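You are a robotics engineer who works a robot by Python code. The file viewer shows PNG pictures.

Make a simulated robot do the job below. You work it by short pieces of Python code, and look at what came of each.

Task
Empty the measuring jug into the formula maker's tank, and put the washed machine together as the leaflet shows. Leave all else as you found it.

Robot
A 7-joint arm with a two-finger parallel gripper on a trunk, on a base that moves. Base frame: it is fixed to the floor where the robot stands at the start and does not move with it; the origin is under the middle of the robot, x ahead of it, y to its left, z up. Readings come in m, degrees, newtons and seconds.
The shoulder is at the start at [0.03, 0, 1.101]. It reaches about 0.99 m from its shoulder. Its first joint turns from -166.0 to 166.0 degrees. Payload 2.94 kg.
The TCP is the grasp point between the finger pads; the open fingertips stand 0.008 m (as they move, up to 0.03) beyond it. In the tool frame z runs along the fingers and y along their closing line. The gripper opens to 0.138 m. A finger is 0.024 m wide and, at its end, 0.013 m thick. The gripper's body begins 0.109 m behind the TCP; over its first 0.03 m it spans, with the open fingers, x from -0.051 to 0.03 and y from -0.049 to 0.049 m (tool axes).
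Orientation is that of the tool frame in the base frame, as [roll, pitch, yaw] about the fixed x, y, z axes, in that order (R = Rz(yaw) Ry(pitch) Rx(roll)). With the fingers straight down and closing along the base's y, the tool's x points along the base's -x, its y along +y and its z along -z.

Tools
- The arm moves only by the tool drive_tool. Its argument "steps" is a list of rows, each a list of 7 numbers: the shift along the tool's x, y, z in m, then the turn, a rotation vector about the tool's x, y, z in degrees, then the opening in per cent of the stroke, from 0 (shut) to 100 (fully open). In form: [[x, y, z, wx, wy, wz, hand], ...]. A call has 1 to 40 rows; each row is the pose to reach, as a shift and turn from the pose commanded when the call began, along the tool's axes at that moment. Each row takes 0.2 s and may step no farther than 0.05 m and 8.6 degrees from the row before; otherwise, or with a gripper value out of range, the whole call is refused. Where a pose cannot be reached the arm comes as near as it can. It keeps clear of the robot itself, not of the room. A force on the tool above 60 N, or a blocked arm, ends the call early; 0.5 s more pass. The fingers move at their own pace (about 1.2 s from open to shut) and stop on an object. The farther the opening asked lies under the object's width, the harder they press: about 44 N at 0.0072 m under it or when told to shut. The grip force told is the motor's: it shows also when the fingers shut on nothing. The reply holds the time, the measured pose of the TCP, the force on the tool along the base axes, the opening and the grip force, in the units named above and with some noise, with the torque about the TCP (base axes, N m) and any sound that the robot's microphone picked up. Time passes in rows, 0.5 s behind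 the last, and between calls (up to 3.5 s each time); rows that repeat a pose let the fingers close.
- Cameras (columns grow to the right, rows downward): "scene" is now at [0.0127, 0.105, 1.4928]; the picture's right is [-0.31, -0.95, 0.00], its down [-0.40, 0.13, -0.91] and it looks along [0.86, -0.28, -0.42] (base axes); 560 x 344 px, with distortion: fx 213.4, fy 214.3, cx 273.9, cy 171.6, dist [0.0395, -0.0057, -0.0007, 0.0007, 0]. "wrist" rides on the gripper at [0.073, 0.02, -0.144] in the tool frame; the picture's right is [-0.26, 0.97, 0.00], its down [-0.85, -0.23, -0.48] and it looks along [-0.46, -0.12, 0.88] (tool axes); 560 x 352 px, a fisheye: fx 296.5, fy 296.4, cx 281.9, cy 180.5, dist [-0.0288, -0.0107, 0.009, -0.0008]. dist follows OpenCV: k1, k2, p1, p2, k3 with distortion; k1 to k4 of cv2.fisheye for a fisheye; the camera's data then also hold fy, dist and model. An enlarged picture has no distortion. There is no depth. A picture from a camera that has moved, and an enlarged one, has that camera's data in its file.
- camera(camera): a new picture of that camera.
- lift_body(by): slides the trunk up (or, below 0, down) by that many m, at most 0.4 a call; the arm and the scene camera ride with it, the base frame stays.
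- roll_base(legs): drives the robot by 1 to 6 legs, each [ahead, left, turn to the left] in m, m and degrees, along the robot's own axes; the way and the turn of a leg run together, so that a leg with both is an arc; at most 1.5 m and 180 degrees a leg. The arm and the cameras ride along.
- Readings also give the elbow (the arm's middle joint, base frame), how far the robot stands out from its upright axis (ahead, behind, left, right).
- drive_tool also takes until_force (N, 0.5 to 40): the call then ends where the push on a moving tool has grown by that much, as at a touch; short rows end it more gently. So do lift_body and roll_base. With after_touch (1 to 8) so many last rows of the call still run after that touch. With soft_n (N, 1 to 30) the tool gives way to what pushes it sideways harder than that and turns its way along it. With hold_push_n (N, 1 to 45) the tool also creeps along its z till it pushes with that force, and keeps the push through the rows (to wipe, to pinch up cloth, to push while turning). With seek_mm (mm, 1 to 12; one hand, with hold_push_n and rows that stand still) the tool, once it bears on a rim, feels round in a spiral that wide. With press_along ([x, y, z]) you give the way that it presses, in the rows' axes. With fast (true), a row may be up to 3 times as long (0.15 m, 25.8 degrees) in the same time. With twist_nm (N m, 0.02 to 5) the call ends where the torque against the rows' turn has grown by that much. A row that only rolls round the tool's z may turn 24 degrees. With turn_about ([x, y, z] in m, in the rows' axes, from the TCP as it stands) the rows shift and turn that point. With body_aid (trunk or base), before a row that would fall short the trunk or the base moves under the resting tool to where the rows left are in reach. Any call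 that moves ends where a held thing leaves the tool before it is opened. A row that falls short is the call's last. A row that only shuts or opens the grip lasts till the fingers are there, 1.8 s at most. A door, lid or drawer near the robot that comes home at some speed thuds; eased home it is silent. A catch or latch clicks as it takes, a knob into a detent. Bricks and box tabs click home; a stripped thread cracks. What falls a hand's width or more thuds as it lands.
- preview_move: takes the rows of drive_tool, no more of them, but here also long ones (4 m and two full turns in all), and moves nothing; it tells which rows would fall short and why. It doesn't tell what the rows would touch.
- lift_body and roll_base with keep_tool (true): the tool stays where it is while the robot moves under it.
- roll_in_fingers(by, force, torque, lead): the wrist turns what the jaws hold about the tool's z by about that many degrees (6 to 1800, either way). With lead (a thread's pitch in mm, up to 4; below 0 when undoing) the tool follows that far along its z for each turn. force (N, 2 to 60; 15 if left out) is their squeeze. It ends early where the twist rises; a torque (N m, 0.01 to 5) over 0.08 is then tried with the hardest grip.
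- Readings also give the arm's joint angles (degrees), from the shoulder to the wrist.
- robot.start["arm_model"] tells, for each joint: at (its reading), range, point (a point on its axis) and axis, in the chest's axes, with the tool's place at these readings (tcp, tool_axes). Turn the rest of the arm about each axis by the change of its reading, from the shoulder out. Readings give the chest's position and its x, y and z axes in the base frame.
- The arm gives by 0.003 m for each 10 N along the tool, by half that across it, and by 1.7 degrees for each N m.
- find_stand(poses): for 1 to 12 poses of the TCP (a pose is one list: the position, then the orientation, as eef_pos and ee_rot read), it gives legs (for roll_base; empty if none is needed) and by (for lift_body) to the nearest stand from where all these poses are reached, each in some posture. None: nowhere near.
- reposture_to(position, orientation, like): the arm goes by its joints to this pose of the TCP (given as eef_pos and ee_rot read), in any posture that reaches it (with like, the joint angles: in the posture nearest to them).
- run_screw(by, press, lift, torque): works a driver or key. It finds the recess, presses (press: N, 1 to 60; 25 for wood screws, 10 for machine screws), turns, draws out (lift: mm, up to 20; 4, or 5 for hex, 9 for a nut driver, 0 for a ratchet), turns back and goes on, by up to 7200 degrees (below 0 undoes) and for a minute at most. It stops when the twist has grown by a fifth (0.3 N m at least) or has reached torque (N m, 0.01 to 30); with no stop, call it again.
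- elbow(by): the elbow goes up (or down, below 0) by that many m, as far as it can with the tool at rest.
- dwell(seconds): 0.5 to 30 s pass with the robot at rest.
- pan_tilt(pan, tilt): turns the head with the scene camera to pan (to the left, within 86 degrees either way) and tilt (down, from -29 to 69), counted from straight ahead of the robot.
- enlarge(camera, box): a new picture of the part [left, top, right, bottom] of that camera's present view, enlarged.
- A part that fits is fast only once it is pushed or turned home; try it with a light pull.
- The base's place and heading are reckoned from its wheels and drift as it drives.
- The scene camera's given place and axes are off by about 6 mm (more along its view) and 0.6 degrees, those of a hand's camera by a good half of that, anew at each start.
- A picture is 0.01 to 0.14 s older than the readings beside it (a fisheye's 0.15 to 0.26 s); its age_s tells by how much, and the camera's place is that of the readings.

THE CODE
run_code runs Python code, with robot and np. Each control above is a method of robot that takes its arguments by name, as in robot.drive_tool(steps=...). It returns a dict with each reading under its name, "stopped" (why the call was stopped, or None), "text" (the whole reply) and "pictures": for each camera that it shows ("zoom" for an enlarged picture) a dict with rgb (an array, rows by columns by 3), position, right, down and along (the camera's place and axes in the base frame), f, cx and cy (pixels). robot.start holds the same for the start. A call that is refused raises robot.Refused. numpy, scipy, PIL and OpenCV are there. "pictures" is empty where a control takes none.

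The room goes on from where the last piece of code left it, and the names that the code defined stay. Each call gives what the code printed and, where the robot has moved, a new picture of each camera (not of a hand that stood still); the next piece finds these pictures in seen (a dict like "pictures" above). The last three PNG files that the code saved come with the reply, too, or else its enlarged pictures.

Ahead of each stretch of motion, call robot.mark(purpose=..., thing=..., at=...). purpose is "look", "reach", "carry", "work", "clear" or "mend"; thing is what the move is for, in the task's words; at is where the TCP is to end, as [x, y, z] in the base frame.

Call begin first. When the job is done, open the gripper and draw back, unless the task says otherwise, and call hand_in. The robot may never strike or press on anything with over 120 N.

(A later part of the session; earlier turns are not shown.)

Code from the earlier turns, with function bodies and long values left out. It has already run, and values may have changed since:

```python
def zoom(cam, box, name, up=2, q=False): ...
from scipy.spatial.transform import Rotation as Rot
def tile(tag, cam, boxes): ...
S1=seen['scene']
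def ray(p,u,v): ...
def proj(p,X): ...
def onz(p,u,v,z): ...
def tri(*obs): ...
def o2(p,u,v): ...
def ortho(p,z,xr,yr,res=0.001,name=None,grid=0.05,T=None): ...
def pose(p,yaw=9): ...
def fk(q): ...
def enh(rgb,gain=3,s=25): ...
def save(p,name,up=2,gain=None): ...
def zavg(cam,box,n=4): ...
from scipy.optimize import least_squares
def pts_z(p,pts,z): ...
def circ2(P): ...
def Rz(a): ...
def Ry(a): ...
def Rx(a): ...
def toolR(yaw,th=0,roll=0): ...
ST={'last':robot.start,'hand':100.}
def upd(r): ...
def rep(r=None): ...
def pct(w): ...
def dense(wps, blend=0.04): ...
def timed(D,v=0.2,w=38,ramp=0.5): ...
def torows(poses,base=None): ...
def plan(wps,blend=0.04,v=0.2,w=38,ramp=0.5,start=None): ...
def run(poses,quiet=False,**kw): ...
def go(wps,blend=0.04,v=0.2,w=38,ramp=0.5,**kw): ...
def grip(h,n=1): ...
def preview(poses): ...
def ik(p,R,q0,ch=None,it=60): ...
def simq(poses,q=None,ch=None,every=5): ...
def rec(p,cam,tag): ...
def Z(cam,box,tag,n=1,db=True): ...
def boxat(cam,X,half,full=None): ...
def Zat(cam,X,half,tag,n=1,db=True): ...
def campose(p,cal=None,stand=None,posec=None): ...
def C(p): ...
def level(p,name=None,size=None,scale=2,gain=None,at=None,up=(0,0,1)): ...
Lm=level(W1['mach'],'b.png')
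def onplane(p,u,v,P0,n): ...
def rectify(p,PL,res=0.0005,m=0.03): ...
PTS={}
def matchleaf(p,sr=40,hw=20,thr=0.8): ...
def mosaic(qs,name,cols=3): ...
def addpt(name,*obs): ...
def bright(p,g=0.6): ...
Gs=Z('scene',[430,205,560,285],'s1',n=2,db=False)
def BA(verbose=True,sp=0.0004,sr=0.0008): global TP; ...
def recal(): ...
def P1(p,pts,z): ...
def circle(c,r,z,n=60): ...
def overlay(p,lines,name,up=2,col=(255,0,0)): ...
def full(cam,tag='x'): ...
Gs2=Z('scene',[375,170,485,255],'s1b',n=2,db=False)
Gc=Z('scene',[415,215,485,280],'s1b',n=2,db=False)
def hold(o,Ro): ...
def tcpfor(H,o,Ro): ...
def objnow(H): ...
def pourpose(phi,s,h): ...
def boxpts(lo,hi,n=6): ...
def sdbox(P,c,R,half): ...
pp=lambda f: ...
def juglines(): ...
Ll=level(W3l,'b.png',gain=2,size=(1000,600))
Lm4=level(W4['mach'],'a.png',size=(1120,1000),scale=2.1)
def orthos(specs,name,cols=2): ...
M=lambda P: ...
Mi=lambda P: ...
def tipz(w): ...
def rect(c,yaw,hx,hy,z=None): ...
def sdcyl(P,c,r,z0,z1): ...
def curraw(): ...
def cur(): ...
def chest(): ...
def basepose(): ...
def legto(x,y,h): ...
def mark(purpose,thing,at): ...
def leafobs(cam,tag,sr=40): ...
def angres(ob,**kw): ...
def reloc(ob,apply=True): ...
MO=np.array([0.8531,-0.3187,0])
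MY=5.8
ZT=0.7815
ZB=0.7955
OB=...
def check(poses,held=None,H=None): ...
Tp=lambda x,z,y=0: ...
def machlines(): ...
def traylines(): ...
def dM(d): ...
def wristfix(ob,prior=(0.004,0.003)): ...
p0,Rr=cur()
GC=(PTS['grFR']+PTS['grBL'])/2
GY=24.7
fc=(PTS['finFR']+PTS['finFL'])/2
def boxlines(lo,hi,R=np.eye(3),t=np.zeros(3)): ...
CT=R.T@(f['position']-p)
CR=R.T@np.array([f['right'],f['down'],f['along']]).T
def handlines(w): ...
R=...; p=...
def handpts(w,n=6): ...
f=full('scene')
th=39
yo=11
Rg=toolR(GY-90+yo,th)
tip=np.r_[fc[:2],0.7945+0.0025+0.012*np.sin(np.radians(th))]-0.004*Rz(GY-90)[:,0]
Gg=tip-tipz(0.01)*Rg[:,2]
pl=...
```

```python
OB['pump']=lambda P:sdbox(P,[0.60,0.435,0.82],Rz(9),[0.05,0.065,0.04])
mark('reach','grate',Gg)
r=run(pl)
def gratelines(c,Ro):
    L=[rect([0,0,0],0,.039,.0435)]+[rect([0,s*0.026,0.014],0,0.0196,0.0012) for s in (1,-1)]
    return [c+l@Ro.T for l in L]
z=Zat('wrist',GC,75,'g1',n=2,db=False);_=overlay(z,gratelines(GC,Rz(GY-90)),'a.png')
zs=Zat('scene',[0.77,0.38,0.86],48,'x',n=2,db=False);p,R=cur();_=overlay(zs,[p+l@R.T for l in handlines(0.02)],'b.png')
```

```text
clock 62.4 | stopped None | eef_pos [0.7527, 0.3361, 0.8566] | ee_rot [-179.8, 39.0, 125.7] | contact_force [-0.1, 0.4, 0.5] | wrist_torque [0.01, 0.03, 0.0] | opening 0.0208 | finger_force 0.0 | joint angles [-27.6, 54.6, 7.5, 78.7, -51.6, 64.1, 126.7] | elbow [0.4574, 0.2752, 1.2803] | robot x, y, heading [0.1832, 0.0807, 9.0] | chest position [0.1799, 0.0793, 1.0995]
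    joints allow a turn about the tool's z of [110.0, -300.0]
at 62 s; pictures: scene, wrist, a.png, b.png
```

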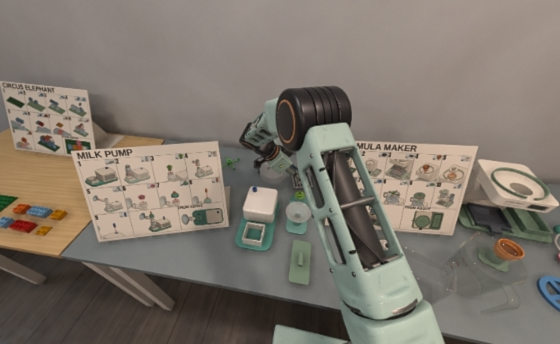

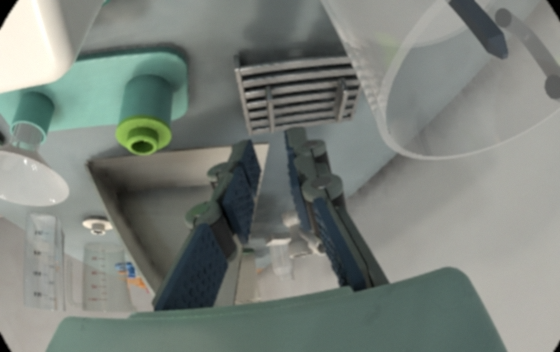

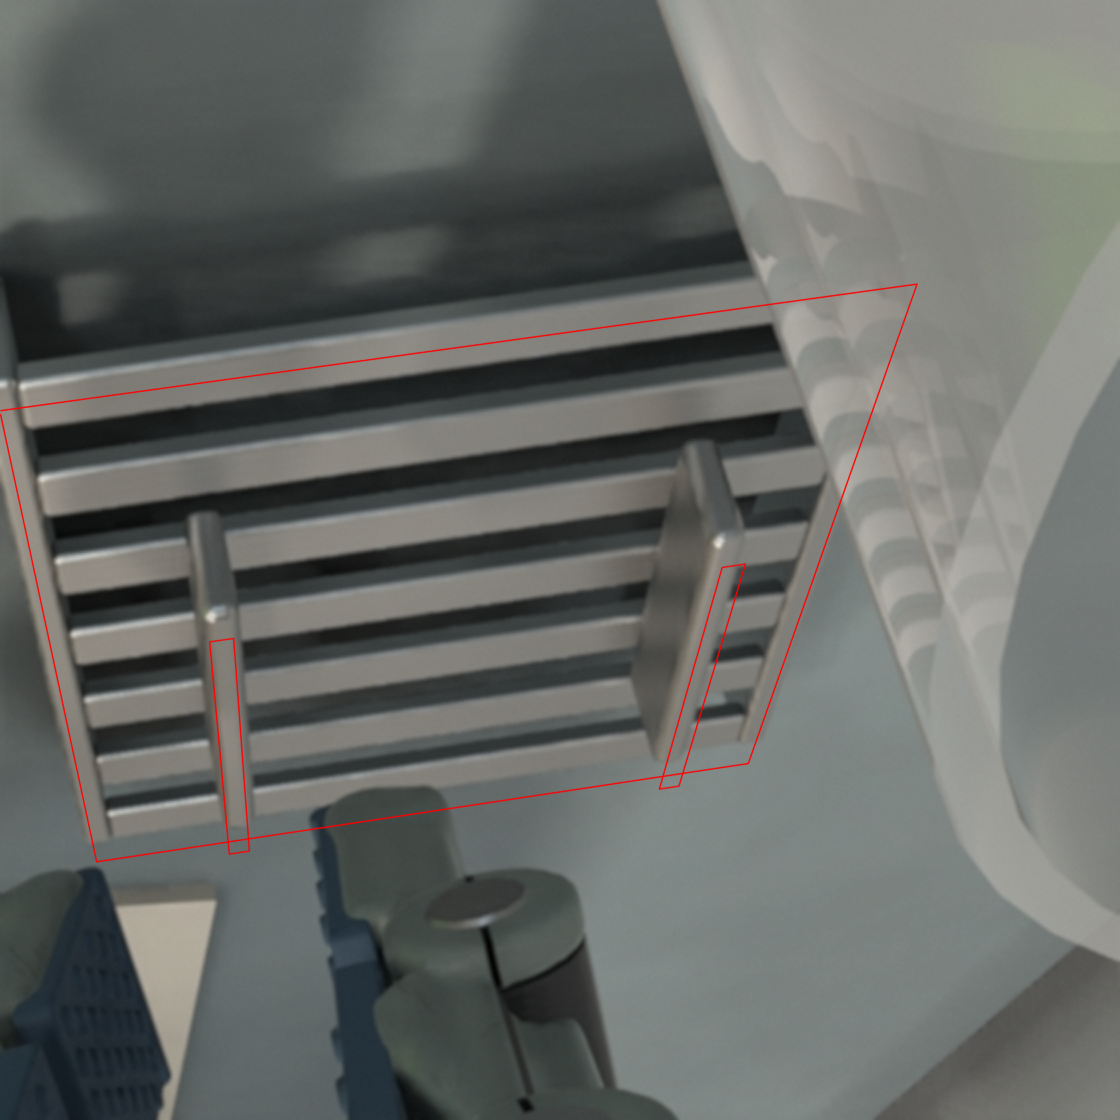

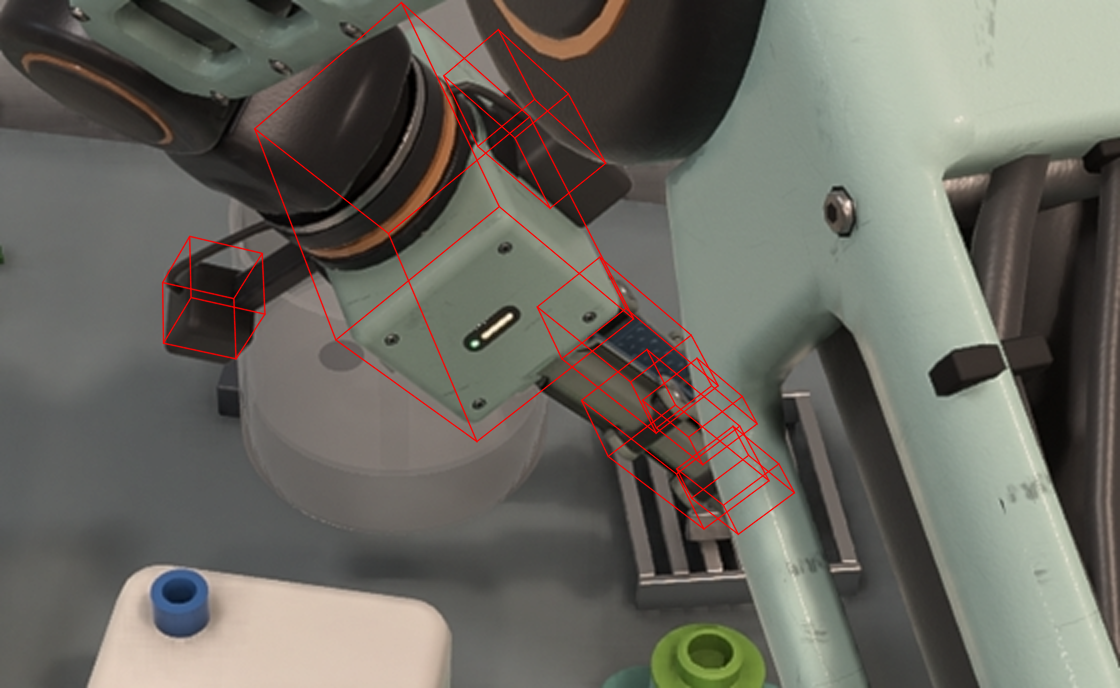

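```python
zh=Z('wrist',[455,0,560,105],'g1',n=2,db=False);zc=Z('wrist',[70,200,125,255],'g1',n=2,db=False)
Mh=mosaic([C(zh),C(zc)],'a.png')
print(proj(Mh[0],[PTS[n] for n in ('shaft','hopH1','hopH2')]),proj(Mh[1],PTS['coverc']))
zs=Zat('scene',M([-0.04,-0.02,0.81]),42,'x',n=3,db=False);save(bright(zs),'b.png')
orthos([(bright(zs),ZB+0.018,(-0.10,0.03),(-0.065,0.065),0.0002,0.01,M),(bright(zs),0.8032,(-0.10,0.03),(-0.065,0.065),0.0002,0.01,M)],'c.png')
```

```text
[[238.4045 480.1078]
 [364.0517 503.6714]
 [255.9856 403.422 ]] [[864.1437 312.9042]]
at 62 s; pictures: a.png, b.png, c.png
```

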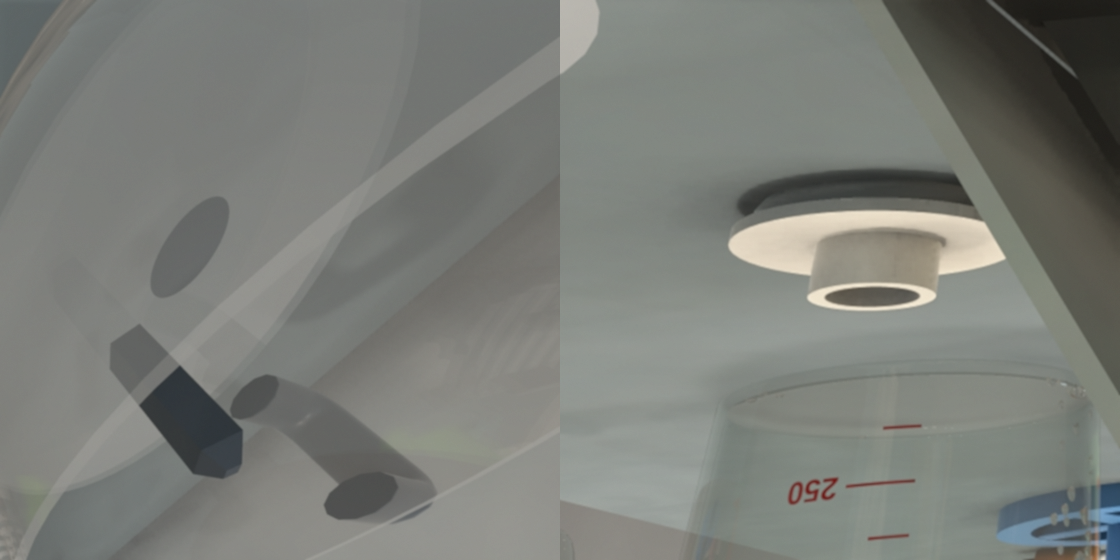

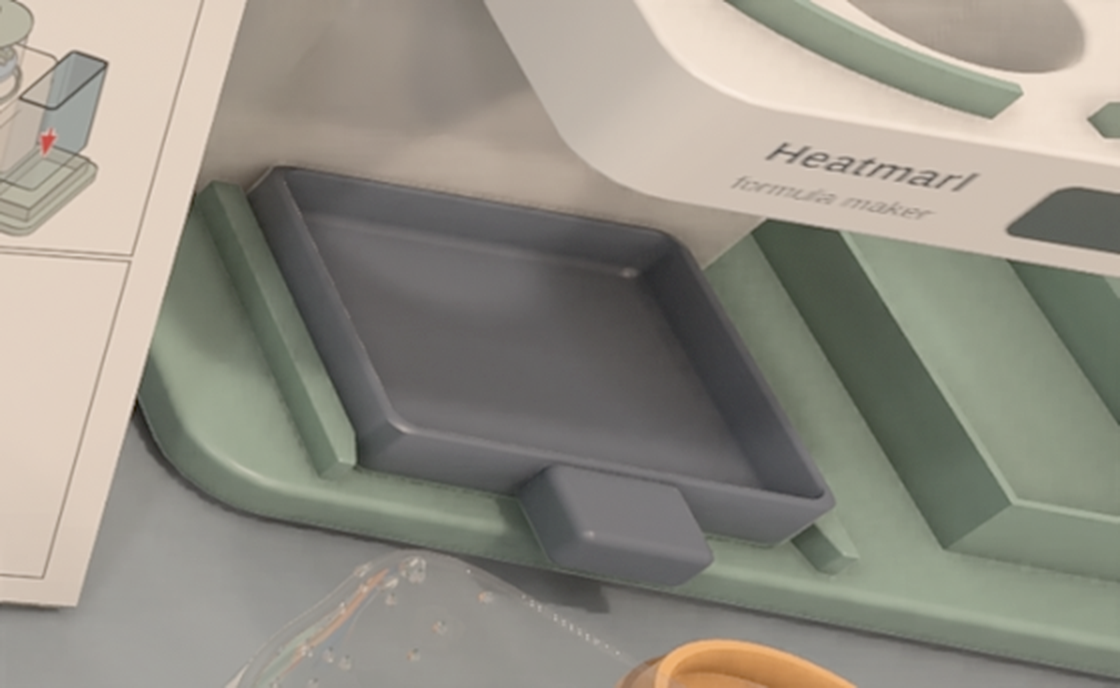

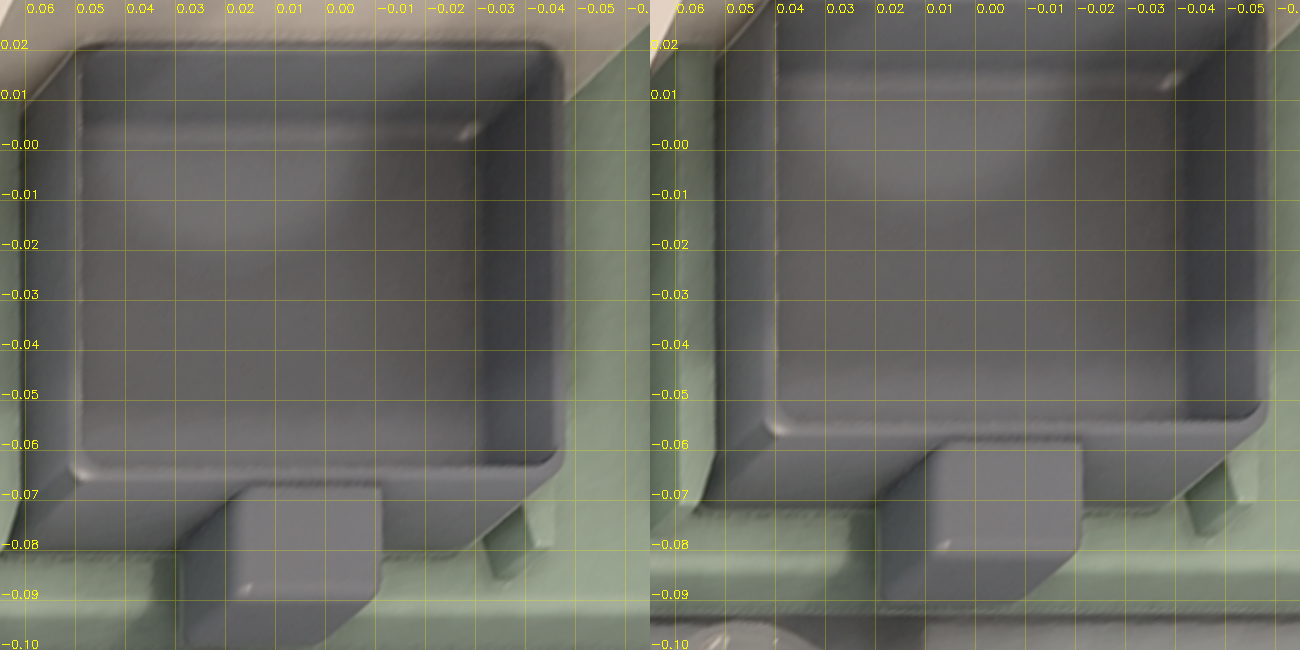

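```python
ob=[('finFL',)+o2(z,218,617),('finFR',)+o2(z,241,826),('finBL',)+o2(z,727,542),('finBR',)+o2(z,668,762),('grFR',)+o2(z,92,841),('grBR',)+o2(z,752,741),('shaft',Mh[0],231,472),('hopH1',Mh[0],361,496),('hopH2',Mh[0],254,398),('hophole',Mh[0],190,247),('coverc',Mh[1],872.5,296)]
dW=wristfix(ob)
if np.linalg.norm(dW)<0.006:
    r=go([(Gg-dW,Rg,pct(0.018))],v=0.04,until_force=4)
    print(cur()[0]+dW-Gg)
    z=Z('wrist',[190,60,390,260],'g2',n=2,db=False);save(bright(z),'a.png')
```

```text
n 11 cam [ 0.3 -0.   2.6] [-0.14  0.03 -0.17] true-minus-read at tcp mm [-0.2 -0.4  2.9] rms 0.67
clock 64.5 | stopped None | eef_pos [0.755, 0.3349, 0.8239] | ee_rot [-179.8, 39.0, 125.7] | contact_force [0.0, 0.0, 1.7] | wrist_torque [-0.03, 0.01, 0.01] | opening 0.0179 | finger_force 0.0 | joint angles [-28.1, 58.1, 6.4, 77.6, -52.3, 61.9, 128.3] | elbow [0.4637, 0.2804, 1.2602] | robot x, y, heading [0.1832, 0.0807, 9.0] | chest position [0.1797, 0.0792, 1.0995]
    joints allow a turn about the tool's z of [100.0, -310.0]
[ 0.0005 -0.0008 -0.0007]
at 64 s; pictures: scene, wrist, a.png
```

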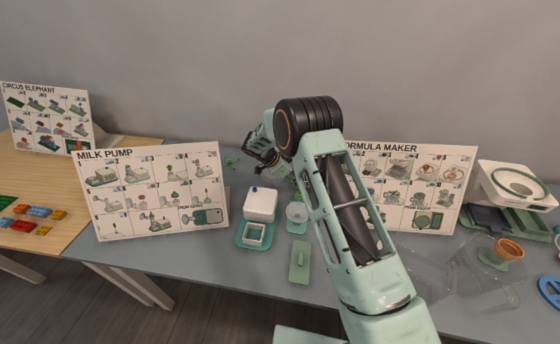

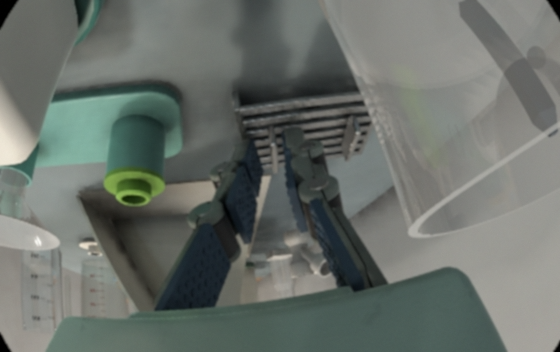

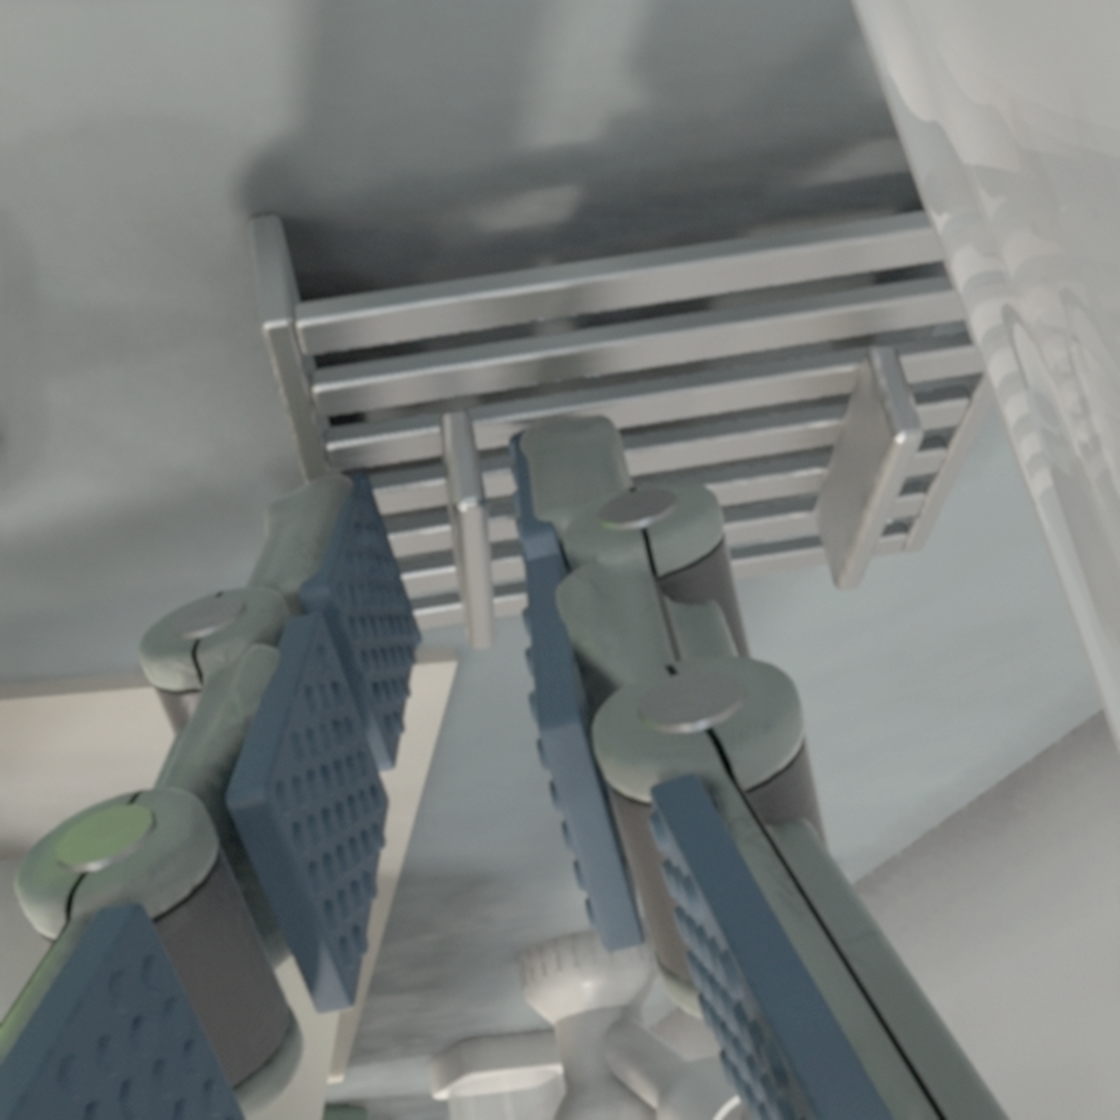

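```python
r=grip(0)
z=Z('wrist',[190,60,390,260],'g3',n=2,db=False);save(bright(z),'a.png')
```

```text
clock 65.4 | stopped None | eef_pos [0.7558, 0.3337, 0.8237] | ee_rot [-179.9, 39.0, 125.7] | contact_force [1.0, -0.3, 0.7] | wrist_torque [-0.02, 0.02, 0.03] | opening 0.004 | finger_force 42.1 | joint angles [-28.1, 58.2, 6.3, 77.7, -52.3, 61.8, 128.4] | elbow [0.4649, 0.2818, 1.2625] | robot x, y, heading [0.1832, 0.0807, 9.0] | chest position [0.1799, 0.0788, 1.0999]
    mean force [0.29, -0.02, 1.6]
    joints allow a turn about the tool's z of [100.0, -310.0]
at 65 s; pictures: scene, wrist, a.png
```

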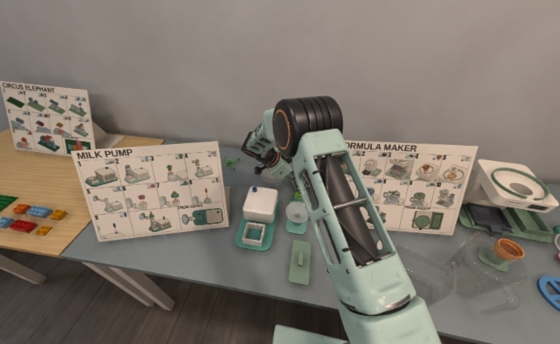

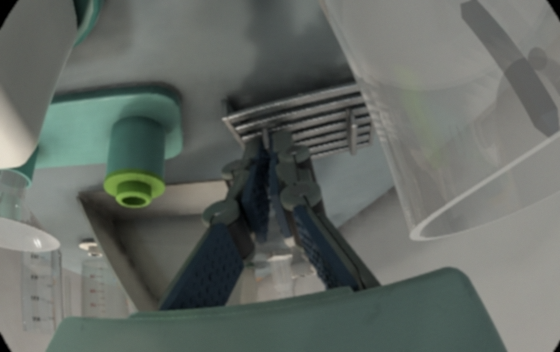

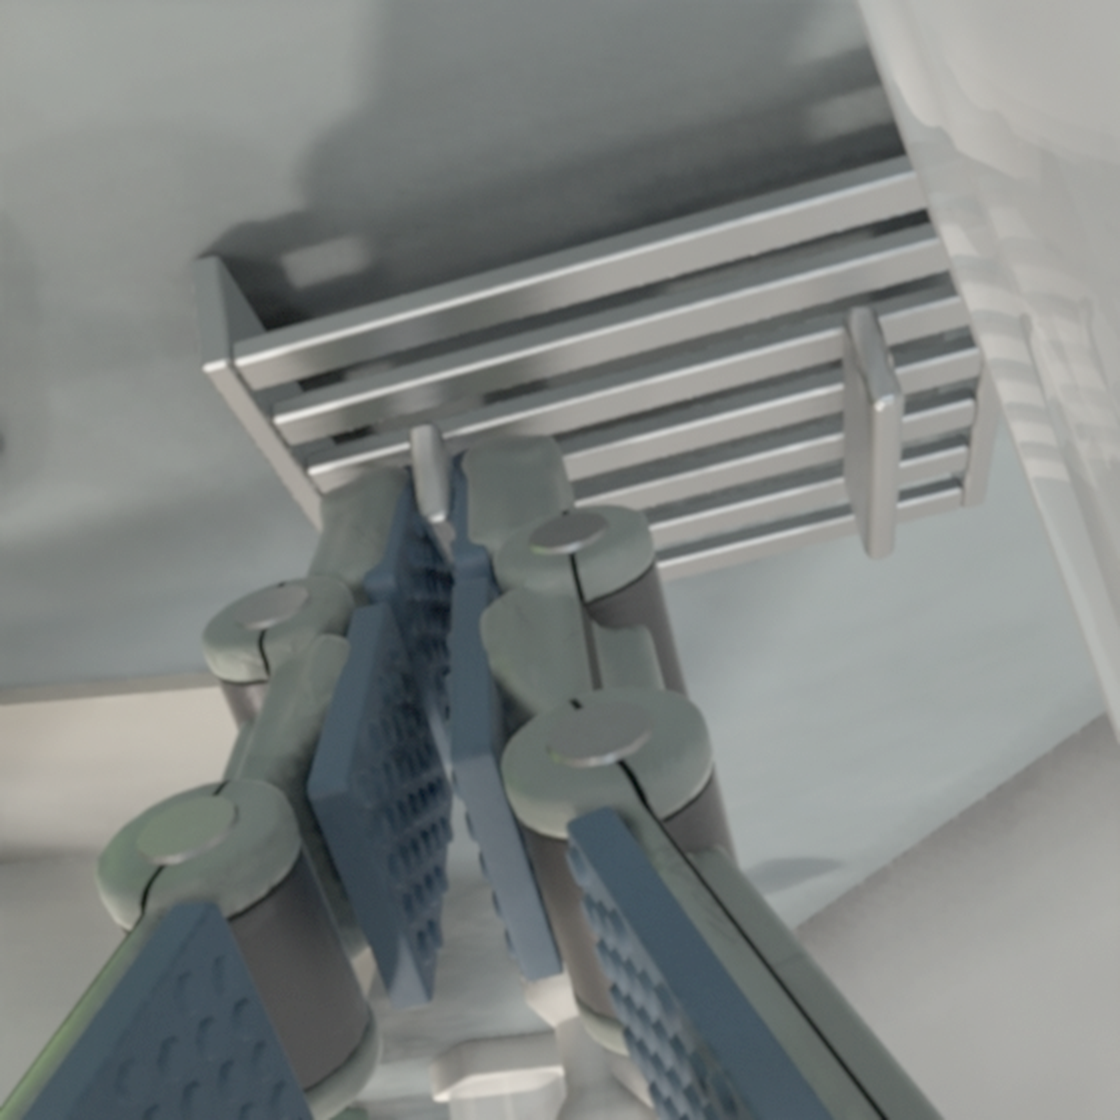

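```python
Ro=Rz(GY-90+yo);HG=hold(np.r_[fc[:2],0.7944]-dW+Ro@[0,0.026,0],Ro)
Gp=lambda x,z,y=0,t=0:tcpfor(HG,M([x,y,z]),Rz(MY)@Ry(-t))
gpts=np.r_[boxpts([-.039,-.044,-0.013],[.039,.044,0]),boxpts([-.02,-.027,0],[.02,.027,0.014])]
p0,Rr=cur()
pl=plan([(p0+[-0.003,-0.004,0.06],),(p0+[-0.03,-0.005,0.16],),([0.60,0.24,1.02],toolR(-40,39)),([0.585,-0.12,1.02],toolR(-4,39)),Gp(-0.15,0.935,t=3)],blend=[0.03,0.05,0.07,0.08],v=0.2)
check(pl,gpts,HG)
```

```text
26 rows {('hand', 'hopper'): (0.015, 0), ('hand', 'valve'): (0.0254, 0), ('hand', 'pump'): (0.0395, 0), ('part', 'hopper'): (0.0095, 0), ('part', 'valve'): (0.0289, 2), ('part', 'leaf'): (0.0154, 6), ('part', 'jug'): (0.0116, 22), ('hand', 'jug'): (0.0408, 20), ('part', 'head'): (0.0404, 25)}
at 65 s; pictures: none, as the robot has not moved
```

```python
pl=plan([(p0+[-0.003,-0.004,0.06],),(p0+[-0.05,0.015,0.15],),([0.585,0.27,1.02],toolR(-40,39)),([0.575,-0.10,1.035],toolR(-6,39)),Gp(-0.20,0.99,y=0.03,t=1),Gp(-0.15,0.935,t=3)],blend=[0.03,0.05,0.07,0.08,0.04],v=0.2)
check(pl,gpts,HG)
mark('carry','grate',Gp(-0.022,0.811)[0])
r=run(pl)
z=Z('wrist',[215,65,395,200],'g4',n=2,db=False);save(bright(z,0.8),'a.png')
o,Ro=objnow(HG)
zs=Zat('scene',o,42,'x',n=2,db=False);_=overlay(zs,gratelines(o,Ro),'b.png')
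ob=leafobs('wrist','g4');dW=wristfix(ob)
```

```text
28 rows {('hand', 'hopper'): (0.0148, 0), ('hand', 'valve'): (0.0254, 0), ('hand', 'pump'): (0.0393, 0), ('part', 'hopper'): (0.0058, 3), ('part', 'valve'): (0.028, 2), ('part', 'leaf'): (0.0431, 10), ('part', 'jug'): (0.0449, 24), ('part', 'head'): (0.0404, 27)}
clock 68.7 | stopped None | eef_pos [0.5779, 0.0997, 1.0273] | ee_rot [-179.9, 39.1, 155.4] | contact_force [1.1, -0.4, -0.3] | wrist_torque [0.01, 0.02, -0.01] | opening 0.004 | finger_force 41.1 | joint angles [-13.8, -12.4, -0.6, 146.8, -61.3, 31.9, 96.8] | elbow [0.1689, 0.0663, 1.4583] | robot x, y, heading [0.1832, 0.0808, 9.0] | chest position [0.1801, 0.0789, 1.1]
    out of reach, approached as far as the arm can row 14 (row 14: joint 4 at its end (1 is at the shoulder); short by 0.026 m and 3.0 degrees)
    joints allow a turn about the tool's z of [50.0, -270.0]
n 45 cam [-0.4 -1.9  0.2] [ 0.28 -0.05  0.12] true-minus-read at tcp mm [-0.1 -1.3 -0.1] rms 0.23
at 69 s; pictures: scene, wrist, a.png, b.png
```

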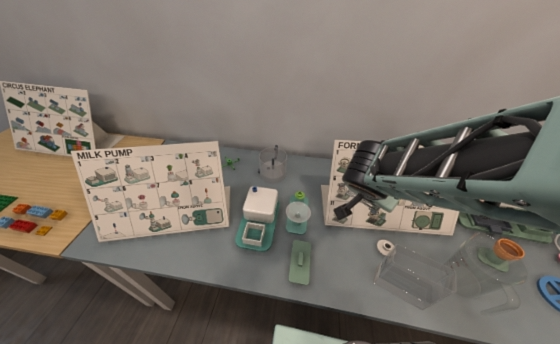

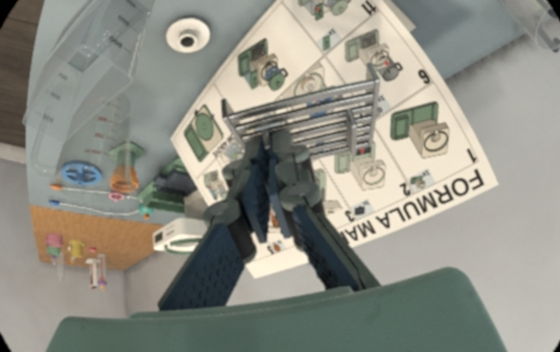

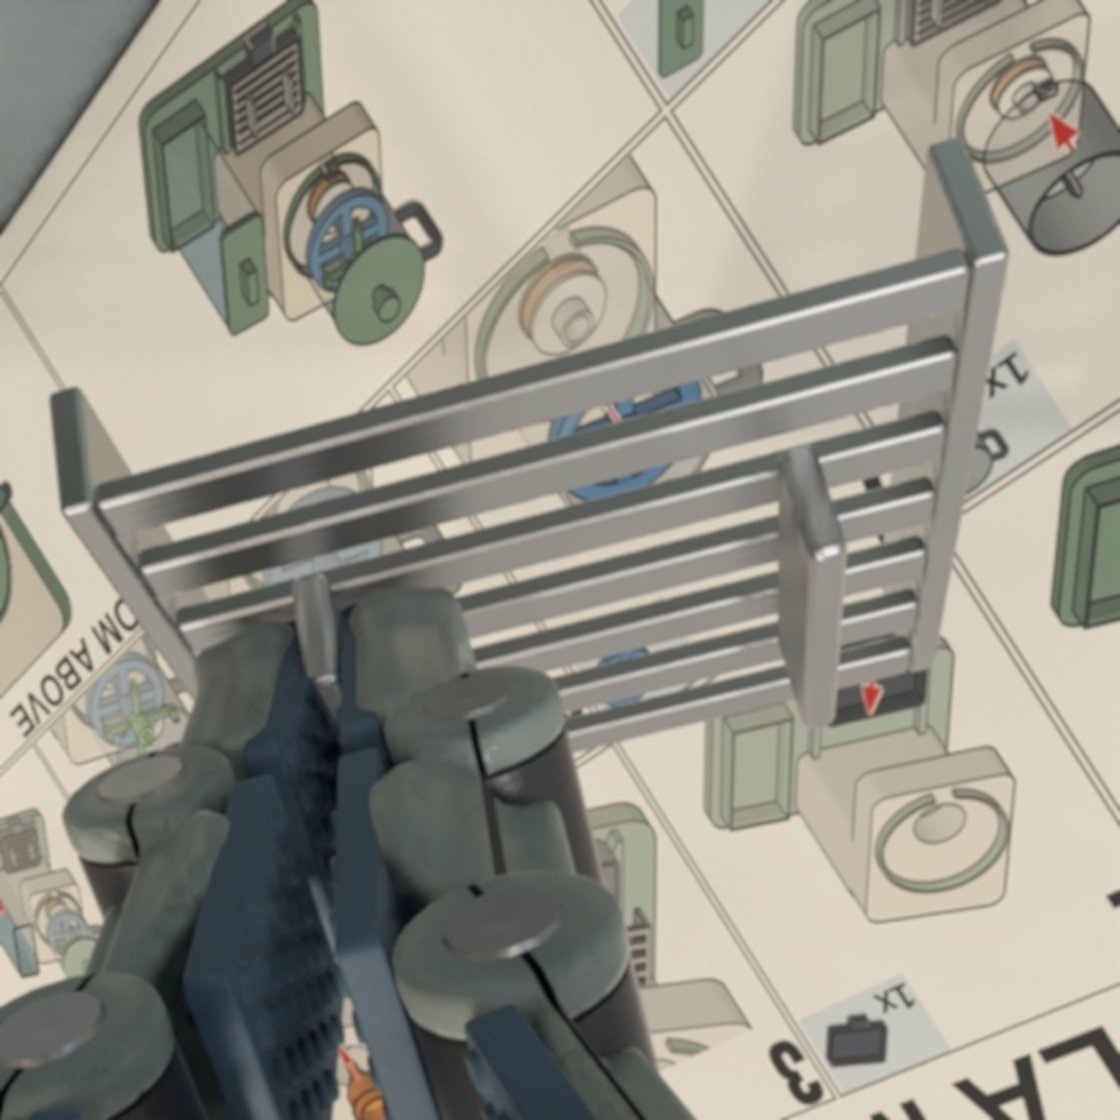

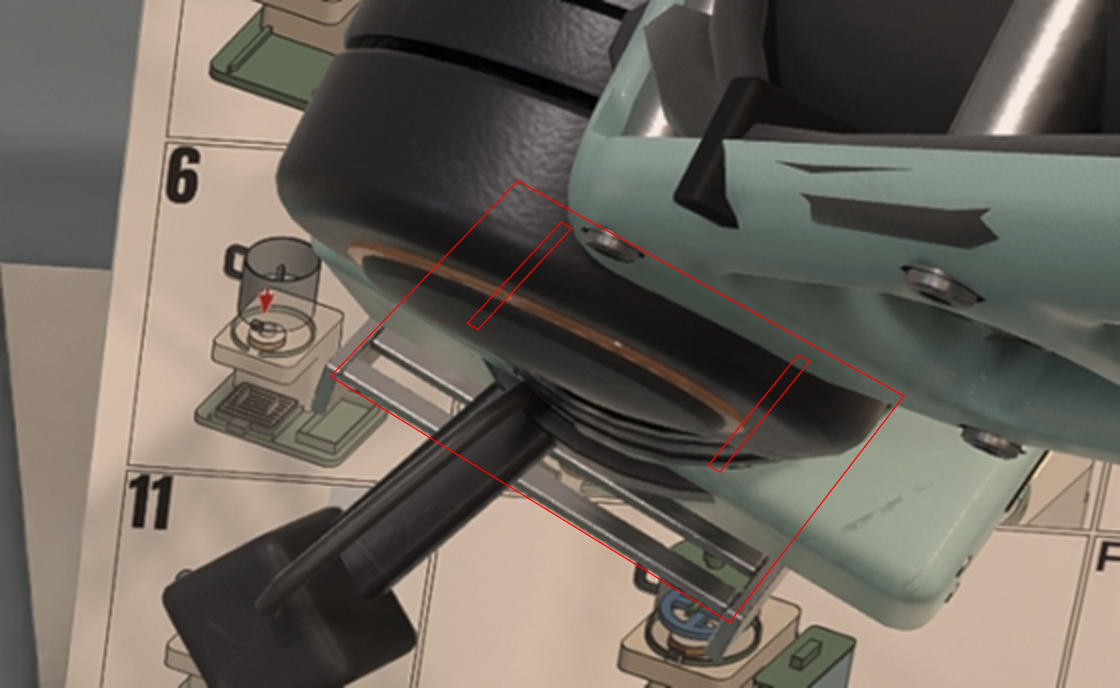

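```python
def toolray(p,u,v):
    d=p.get('Rv',np.eye(3))@np.array([(u-p['cx'])/p['f'],(v-p['cy'])/p['f'],1]);d=CR@d;return d/np.linalg.norm(d)
uvs=[(62,512),(1006,257),(933,670),(50,393),(963,139),(829,551),(820,725),(328,680)]
Dd=np.array([toolray(*o2(z,*a)) for a in uvs])
def gm(a,b,h): return np.array([[-a,-b,0],[-a,b,0],[a,b,0],[-a,-b,-h],[-a,b,-h],[-.0196,.026,.014],[.0196,.026,.014],[-.0196,-.026,.014]])
def resg(x):
    R=HG[1]@Rot.from_rotvec(x[3:6]).as_matrix();t=HG[0]+x[:3];P=t+gm(*x[6:])@R.T-CT
    return np.r_[(P-Dd*np.linalg.norm(P,axis=1)[:,None]).ravel()/0.0003,(t+R@[0,-.026,.007])[1]/0.0005,(x[6:]-[.039,.0435,.013])/0.0007]
s=least_squares(resg,np.r_[np.zeros(6),.039,.044,.013]);print(HG[1].T@s.x[:3]*1000,np.degrees(s.x[3:6]),s.x[6:],s.fun.std())
HG=(HG[0]+s.x[:3],HG[1]@Rot.from_rotvec(s.x[3:6]).as_matrix())
def run(poses,quiet=False,**kw):
    base=cur()
    for i in range(0,len(poses),40):
        ch=poses[i:i+40]
        r=upd(robot.drive_tool(steps=torows(ch,base),**kw)); ST['hand']=ch[-1][2]; base=ch[-1][:2]
        if r['stopped'] or 'out of reach' in r['text']: break
    if not quiet: rep(r)
    return r
def ok(pl):
    c,Cc=chest();sh=c+Cc@[0.03,0,0];d=[np.linalg.norm(p-0.272*R[:,2]-sh) for p,R,h in pl]
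    print('wrist dist %.3f..%.3f'%(min(d),max(d)),end=' ');return 'every row is in reach' in preview(pl)['text']
pl=plan([([0.635,0.0,1.035],toolR(-16,34)),([0.635,-0.16,1.03],toolR(-3,37)),Gp(-0.19,0.985,y=0.025,t=1),Gp(-0.15,0.935,t=3)],blend=[0.06,0.06,0.04],v=0.2)
check(pl,gpts,HG)
if ok(pl):
    r=run(pl)
    ob=leafobs('wrist','g5');dW=wristfix(ob)
    z=Z('wrist',[190,40,420,270],'g5',n=2,db=False);o,Ro=objnow(HG);_=overlay(bright(z,0.8),gratelines(o+dW,Ro)+machlines()+[M(rect([-0.0218,0.0005,ZB+0.018],0,0.043,0.049))],'a.png')
```

```text
[ 0.3886 -0.4153  1.9463] [0.0344 0.2543 0.0688] [0.0394 0.0451 0.0139] 0.8381635972294975
16 rows {('part', 'jug'): (0.0456, 12), ('part', 'head'): (0.0404, 15)}
wrist dist 0.270..0.551 every row is in reach
clock 72.2 | stopped None | eef_pos [0.676, -0.3634, 0.9597] | ee_rot [179.8, 42.2, -174.9] | contact_force [0.0, 0.7, -0.7] | wrist_torque [-0.03, 0.04, 0.01] | opening 0.004 | finger_force 41.2 | joint angles [-70.3, -64.1, -108.4, 90.6, -36.1, 36.6, -40.1] | elbow [0.1791, -0.2407, 1.249] | robot x, y, heading [0.1831, 0.0807, 9.0] | chest position [0.18, 0.0793, 1.1012]
    joints allow a turn about the tool's z of [260.0, -150.0]
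n 58 cam [-0.9  0.1  2. ] [-0.02  0.31  0.08] true-minus-read at tcp mm [-1.3  0.3  1.2] rms 0.21
at 72 s; pictures: scene, wrist, a.png
```

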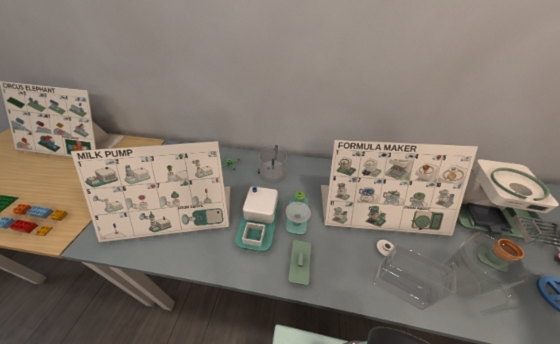

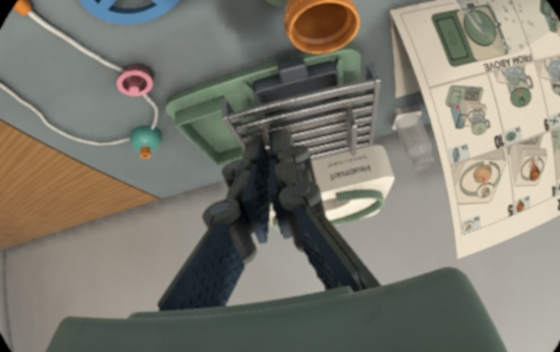

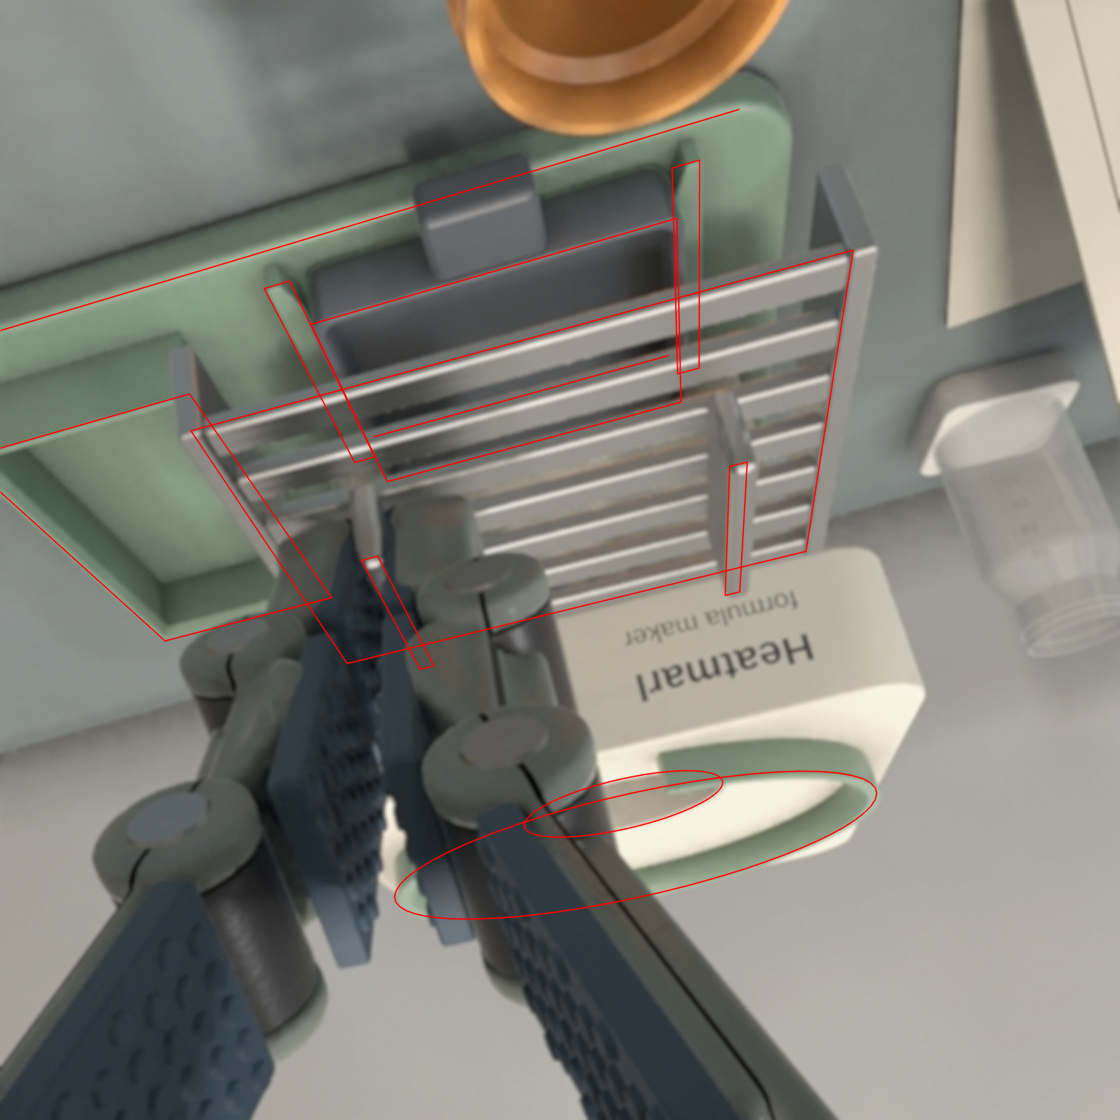

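```python
HG=(HG[0]+HG[1]@[0,0.0004,0],HG[1])
def gratelines(c,Ro):
    L=[rect([0,0,0],0,.0394,.0454),rect([0,0,-0.014],0,.0394,.0454)]+[rect([0,s*0.026,0.014],0,0.0196,0.002) for s in (1,-1)]
    return [c+l@Ro.T for l in L]
def fixed(pr): return (pr[0]-dW,pr[1])
pl=plan([fixed(Gp(-0.135,0.889,t=4)),fixed(Gp(-0.085,0.882,t=6)),fixed(Gp(-0.055,0.846,t=8)),fixed(Gp(-0.026,0.838,t=8))],blend=[0.02,0.02,0.012],v=0.08)
check(pl,gpts,HG)
if ok(pl+[fixed(Gp(-0.022,0.81))+(0,)]):
    r=run(pl)
    ob=leafobs('wrist','g6');dW=wristfix(ob) if ob else dW
    print(Mi(objnow(HG)[0]+dW),Rot.from_matrix(Rz(-MY)@objnow(HG)[1]).as_euler('xyz',degrees=True))
    TL=[M(rect([-0.0218,0.0005,ZB+0.018],0,0.043,0.049))]
    z=Z('wrist',[205,40,405,200],'g6',n=2,db=False);o,Ro=objnow(HG);_=overlay(bright(z,0.7),gratelines(o+dW,Ro)+TL,'a.png')
    zs=Zat('scene',M([-0.03,0,0.82]),38,'x',n=3,db=False);_=overlay(bright(zs,0.7),gratelines(o+dW,Ro)+TL,'b.png')
```

```text
14 rows {('part', 'head'): (0.0196, 6), ('part', 'funnel'): (0.0109, 5), ('hand', 'funnel'): (0.0423, 4), ('hand', 'head'): (0.0113, 13)}
wrist dist 0.548..0.625 every row is in reach
clock 75.2 | stopped None | eef_pos [0.8037, -0.3505, 0.8667] | ee_rot [-179.6, 47.2, -173.7] | contact_force [0.5, -0.8, -1.1] | wrist_torque [-0.01, -0.01, 0.0] | opening 0.004 | finger_force 40.9 | joint angles [-88.7, -78.0, -114.9, 75.6, -40.8, 27.3, -40.6] | elbow [0.2873, -0.2631, 1.1625] | robot x, y, heading [0.1832, 0.0807, 9.0] | chest position [0.1801, 0.0794, 1.1012]
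    joints allow a turn about the tool's z of [260.0, -140.0]
n 9 cam [-3.3 -1.8  0.1] [0.03 0.03 0.01] true-minus-read at tcp mm [-3.3 -1.8  0. ] rms 0.10
[-0.0274 -0.0009  0.8396] [-0.1714 -7.946   0.3772]
at 75 s; pictures: scene, wrist, a.png, b.png
```

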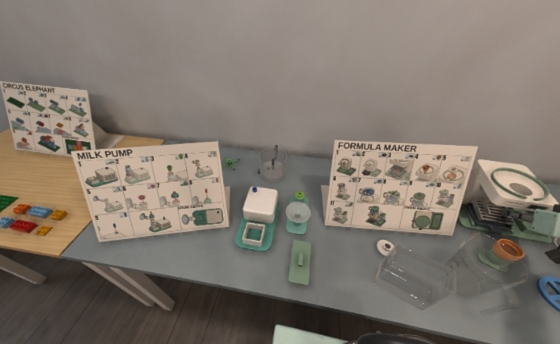

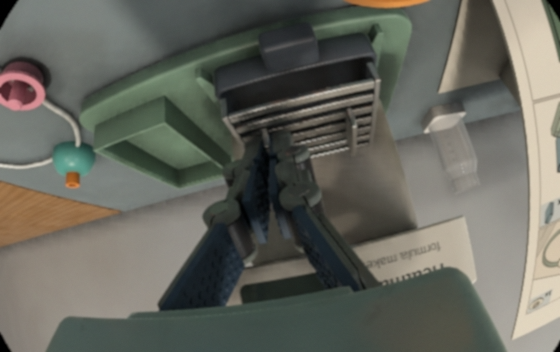

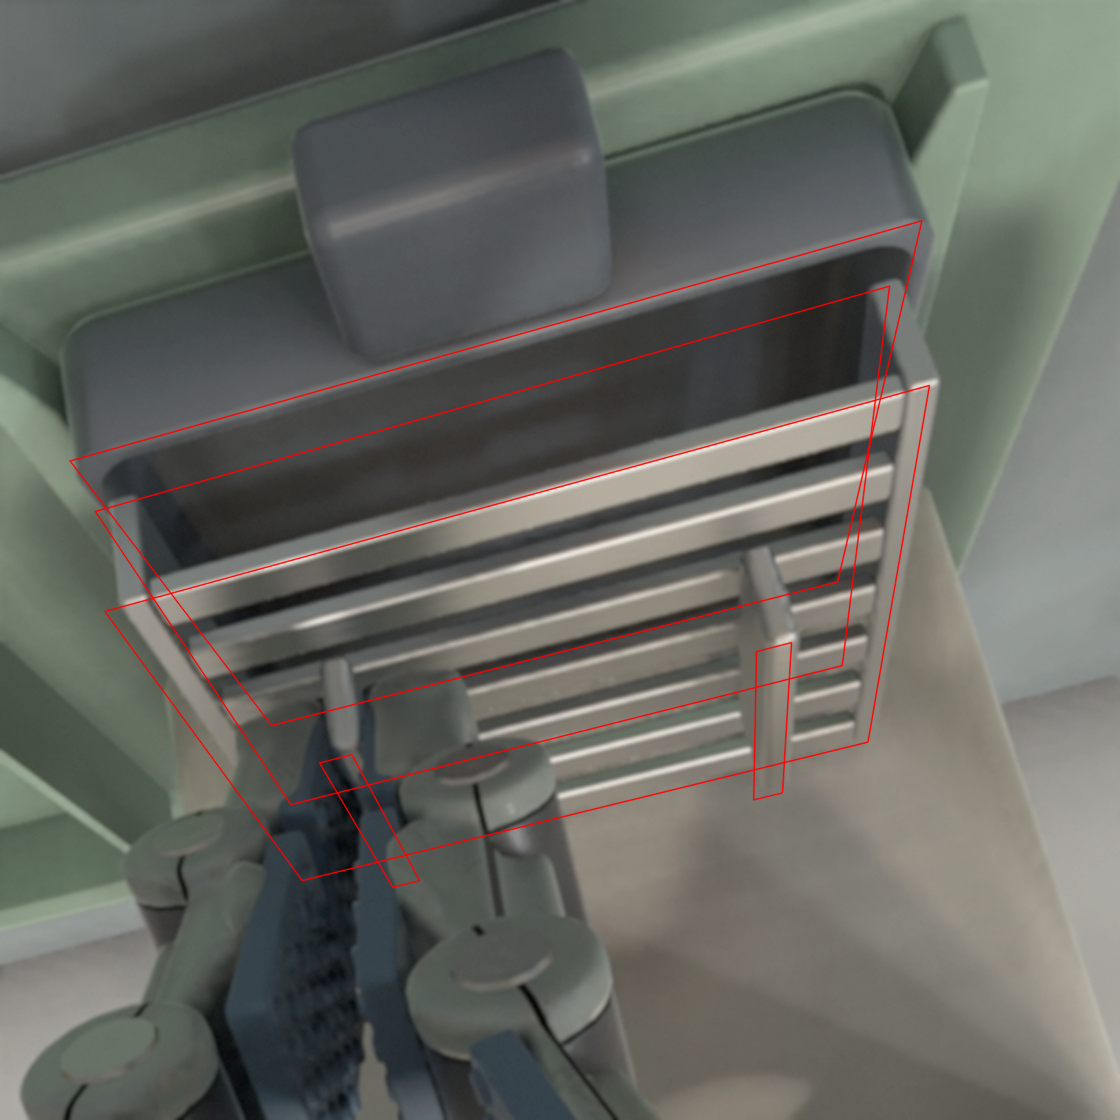

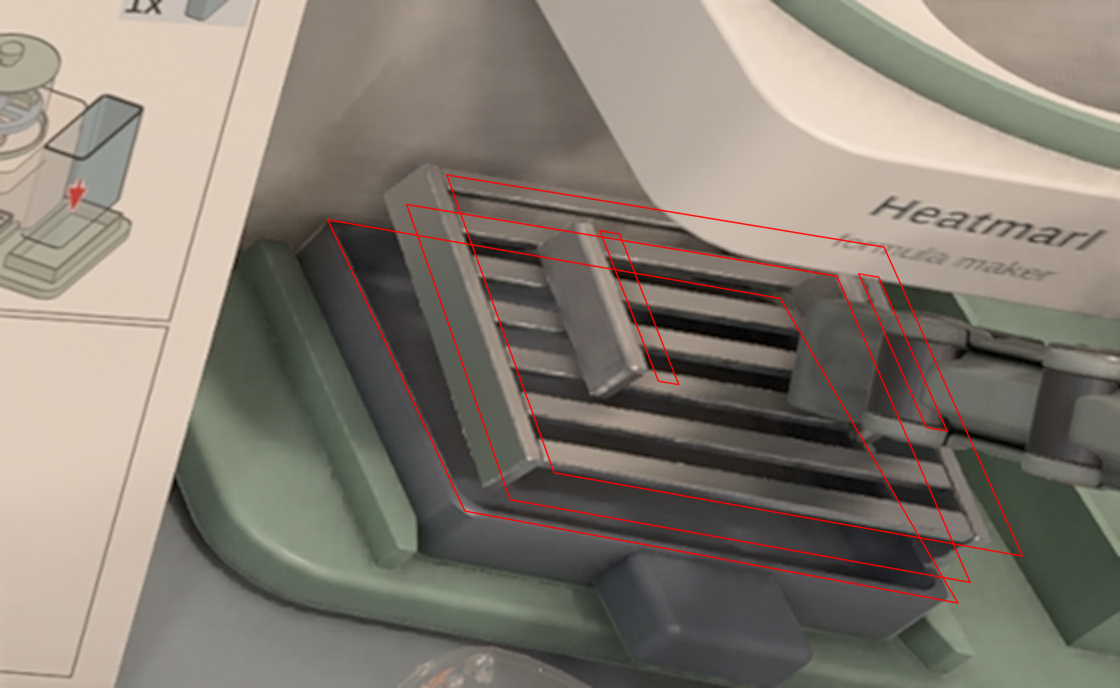

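```python
za=Z('wrist',[185,55,260,130],'g6',n=2,db=False);zb_=Z('wrist',[335,15,405,85],'g6',n=2,db=False);zc=Z('wrist',[85,90,190,195],'g6',n=2,db=False)
Mg=mosaic([C(bright(q,0.7)) for q in (zc,za,zb_)],'a.png',3)
s1=Zat('scene',M([-0.06,0.045,0.815]),14,'s4',n=3,db=False);s2=Zat('scene',M([-0.06,-0.045,0.815]),15,'s4',n=3,db=False);s3=Zat('scene',M([0.015,0.045,0.825]),15,'s4',n=3,db=False);s4=Zat('scene',PTS['notchL'],15,'s4',n=3,db=False)
Ms=mosaic([C(bright(q,0.6)) for q in (s1,s2,s3,s4)],'b.png',2)
```

```text
at 75 s; pictures: a.png, b.png
```

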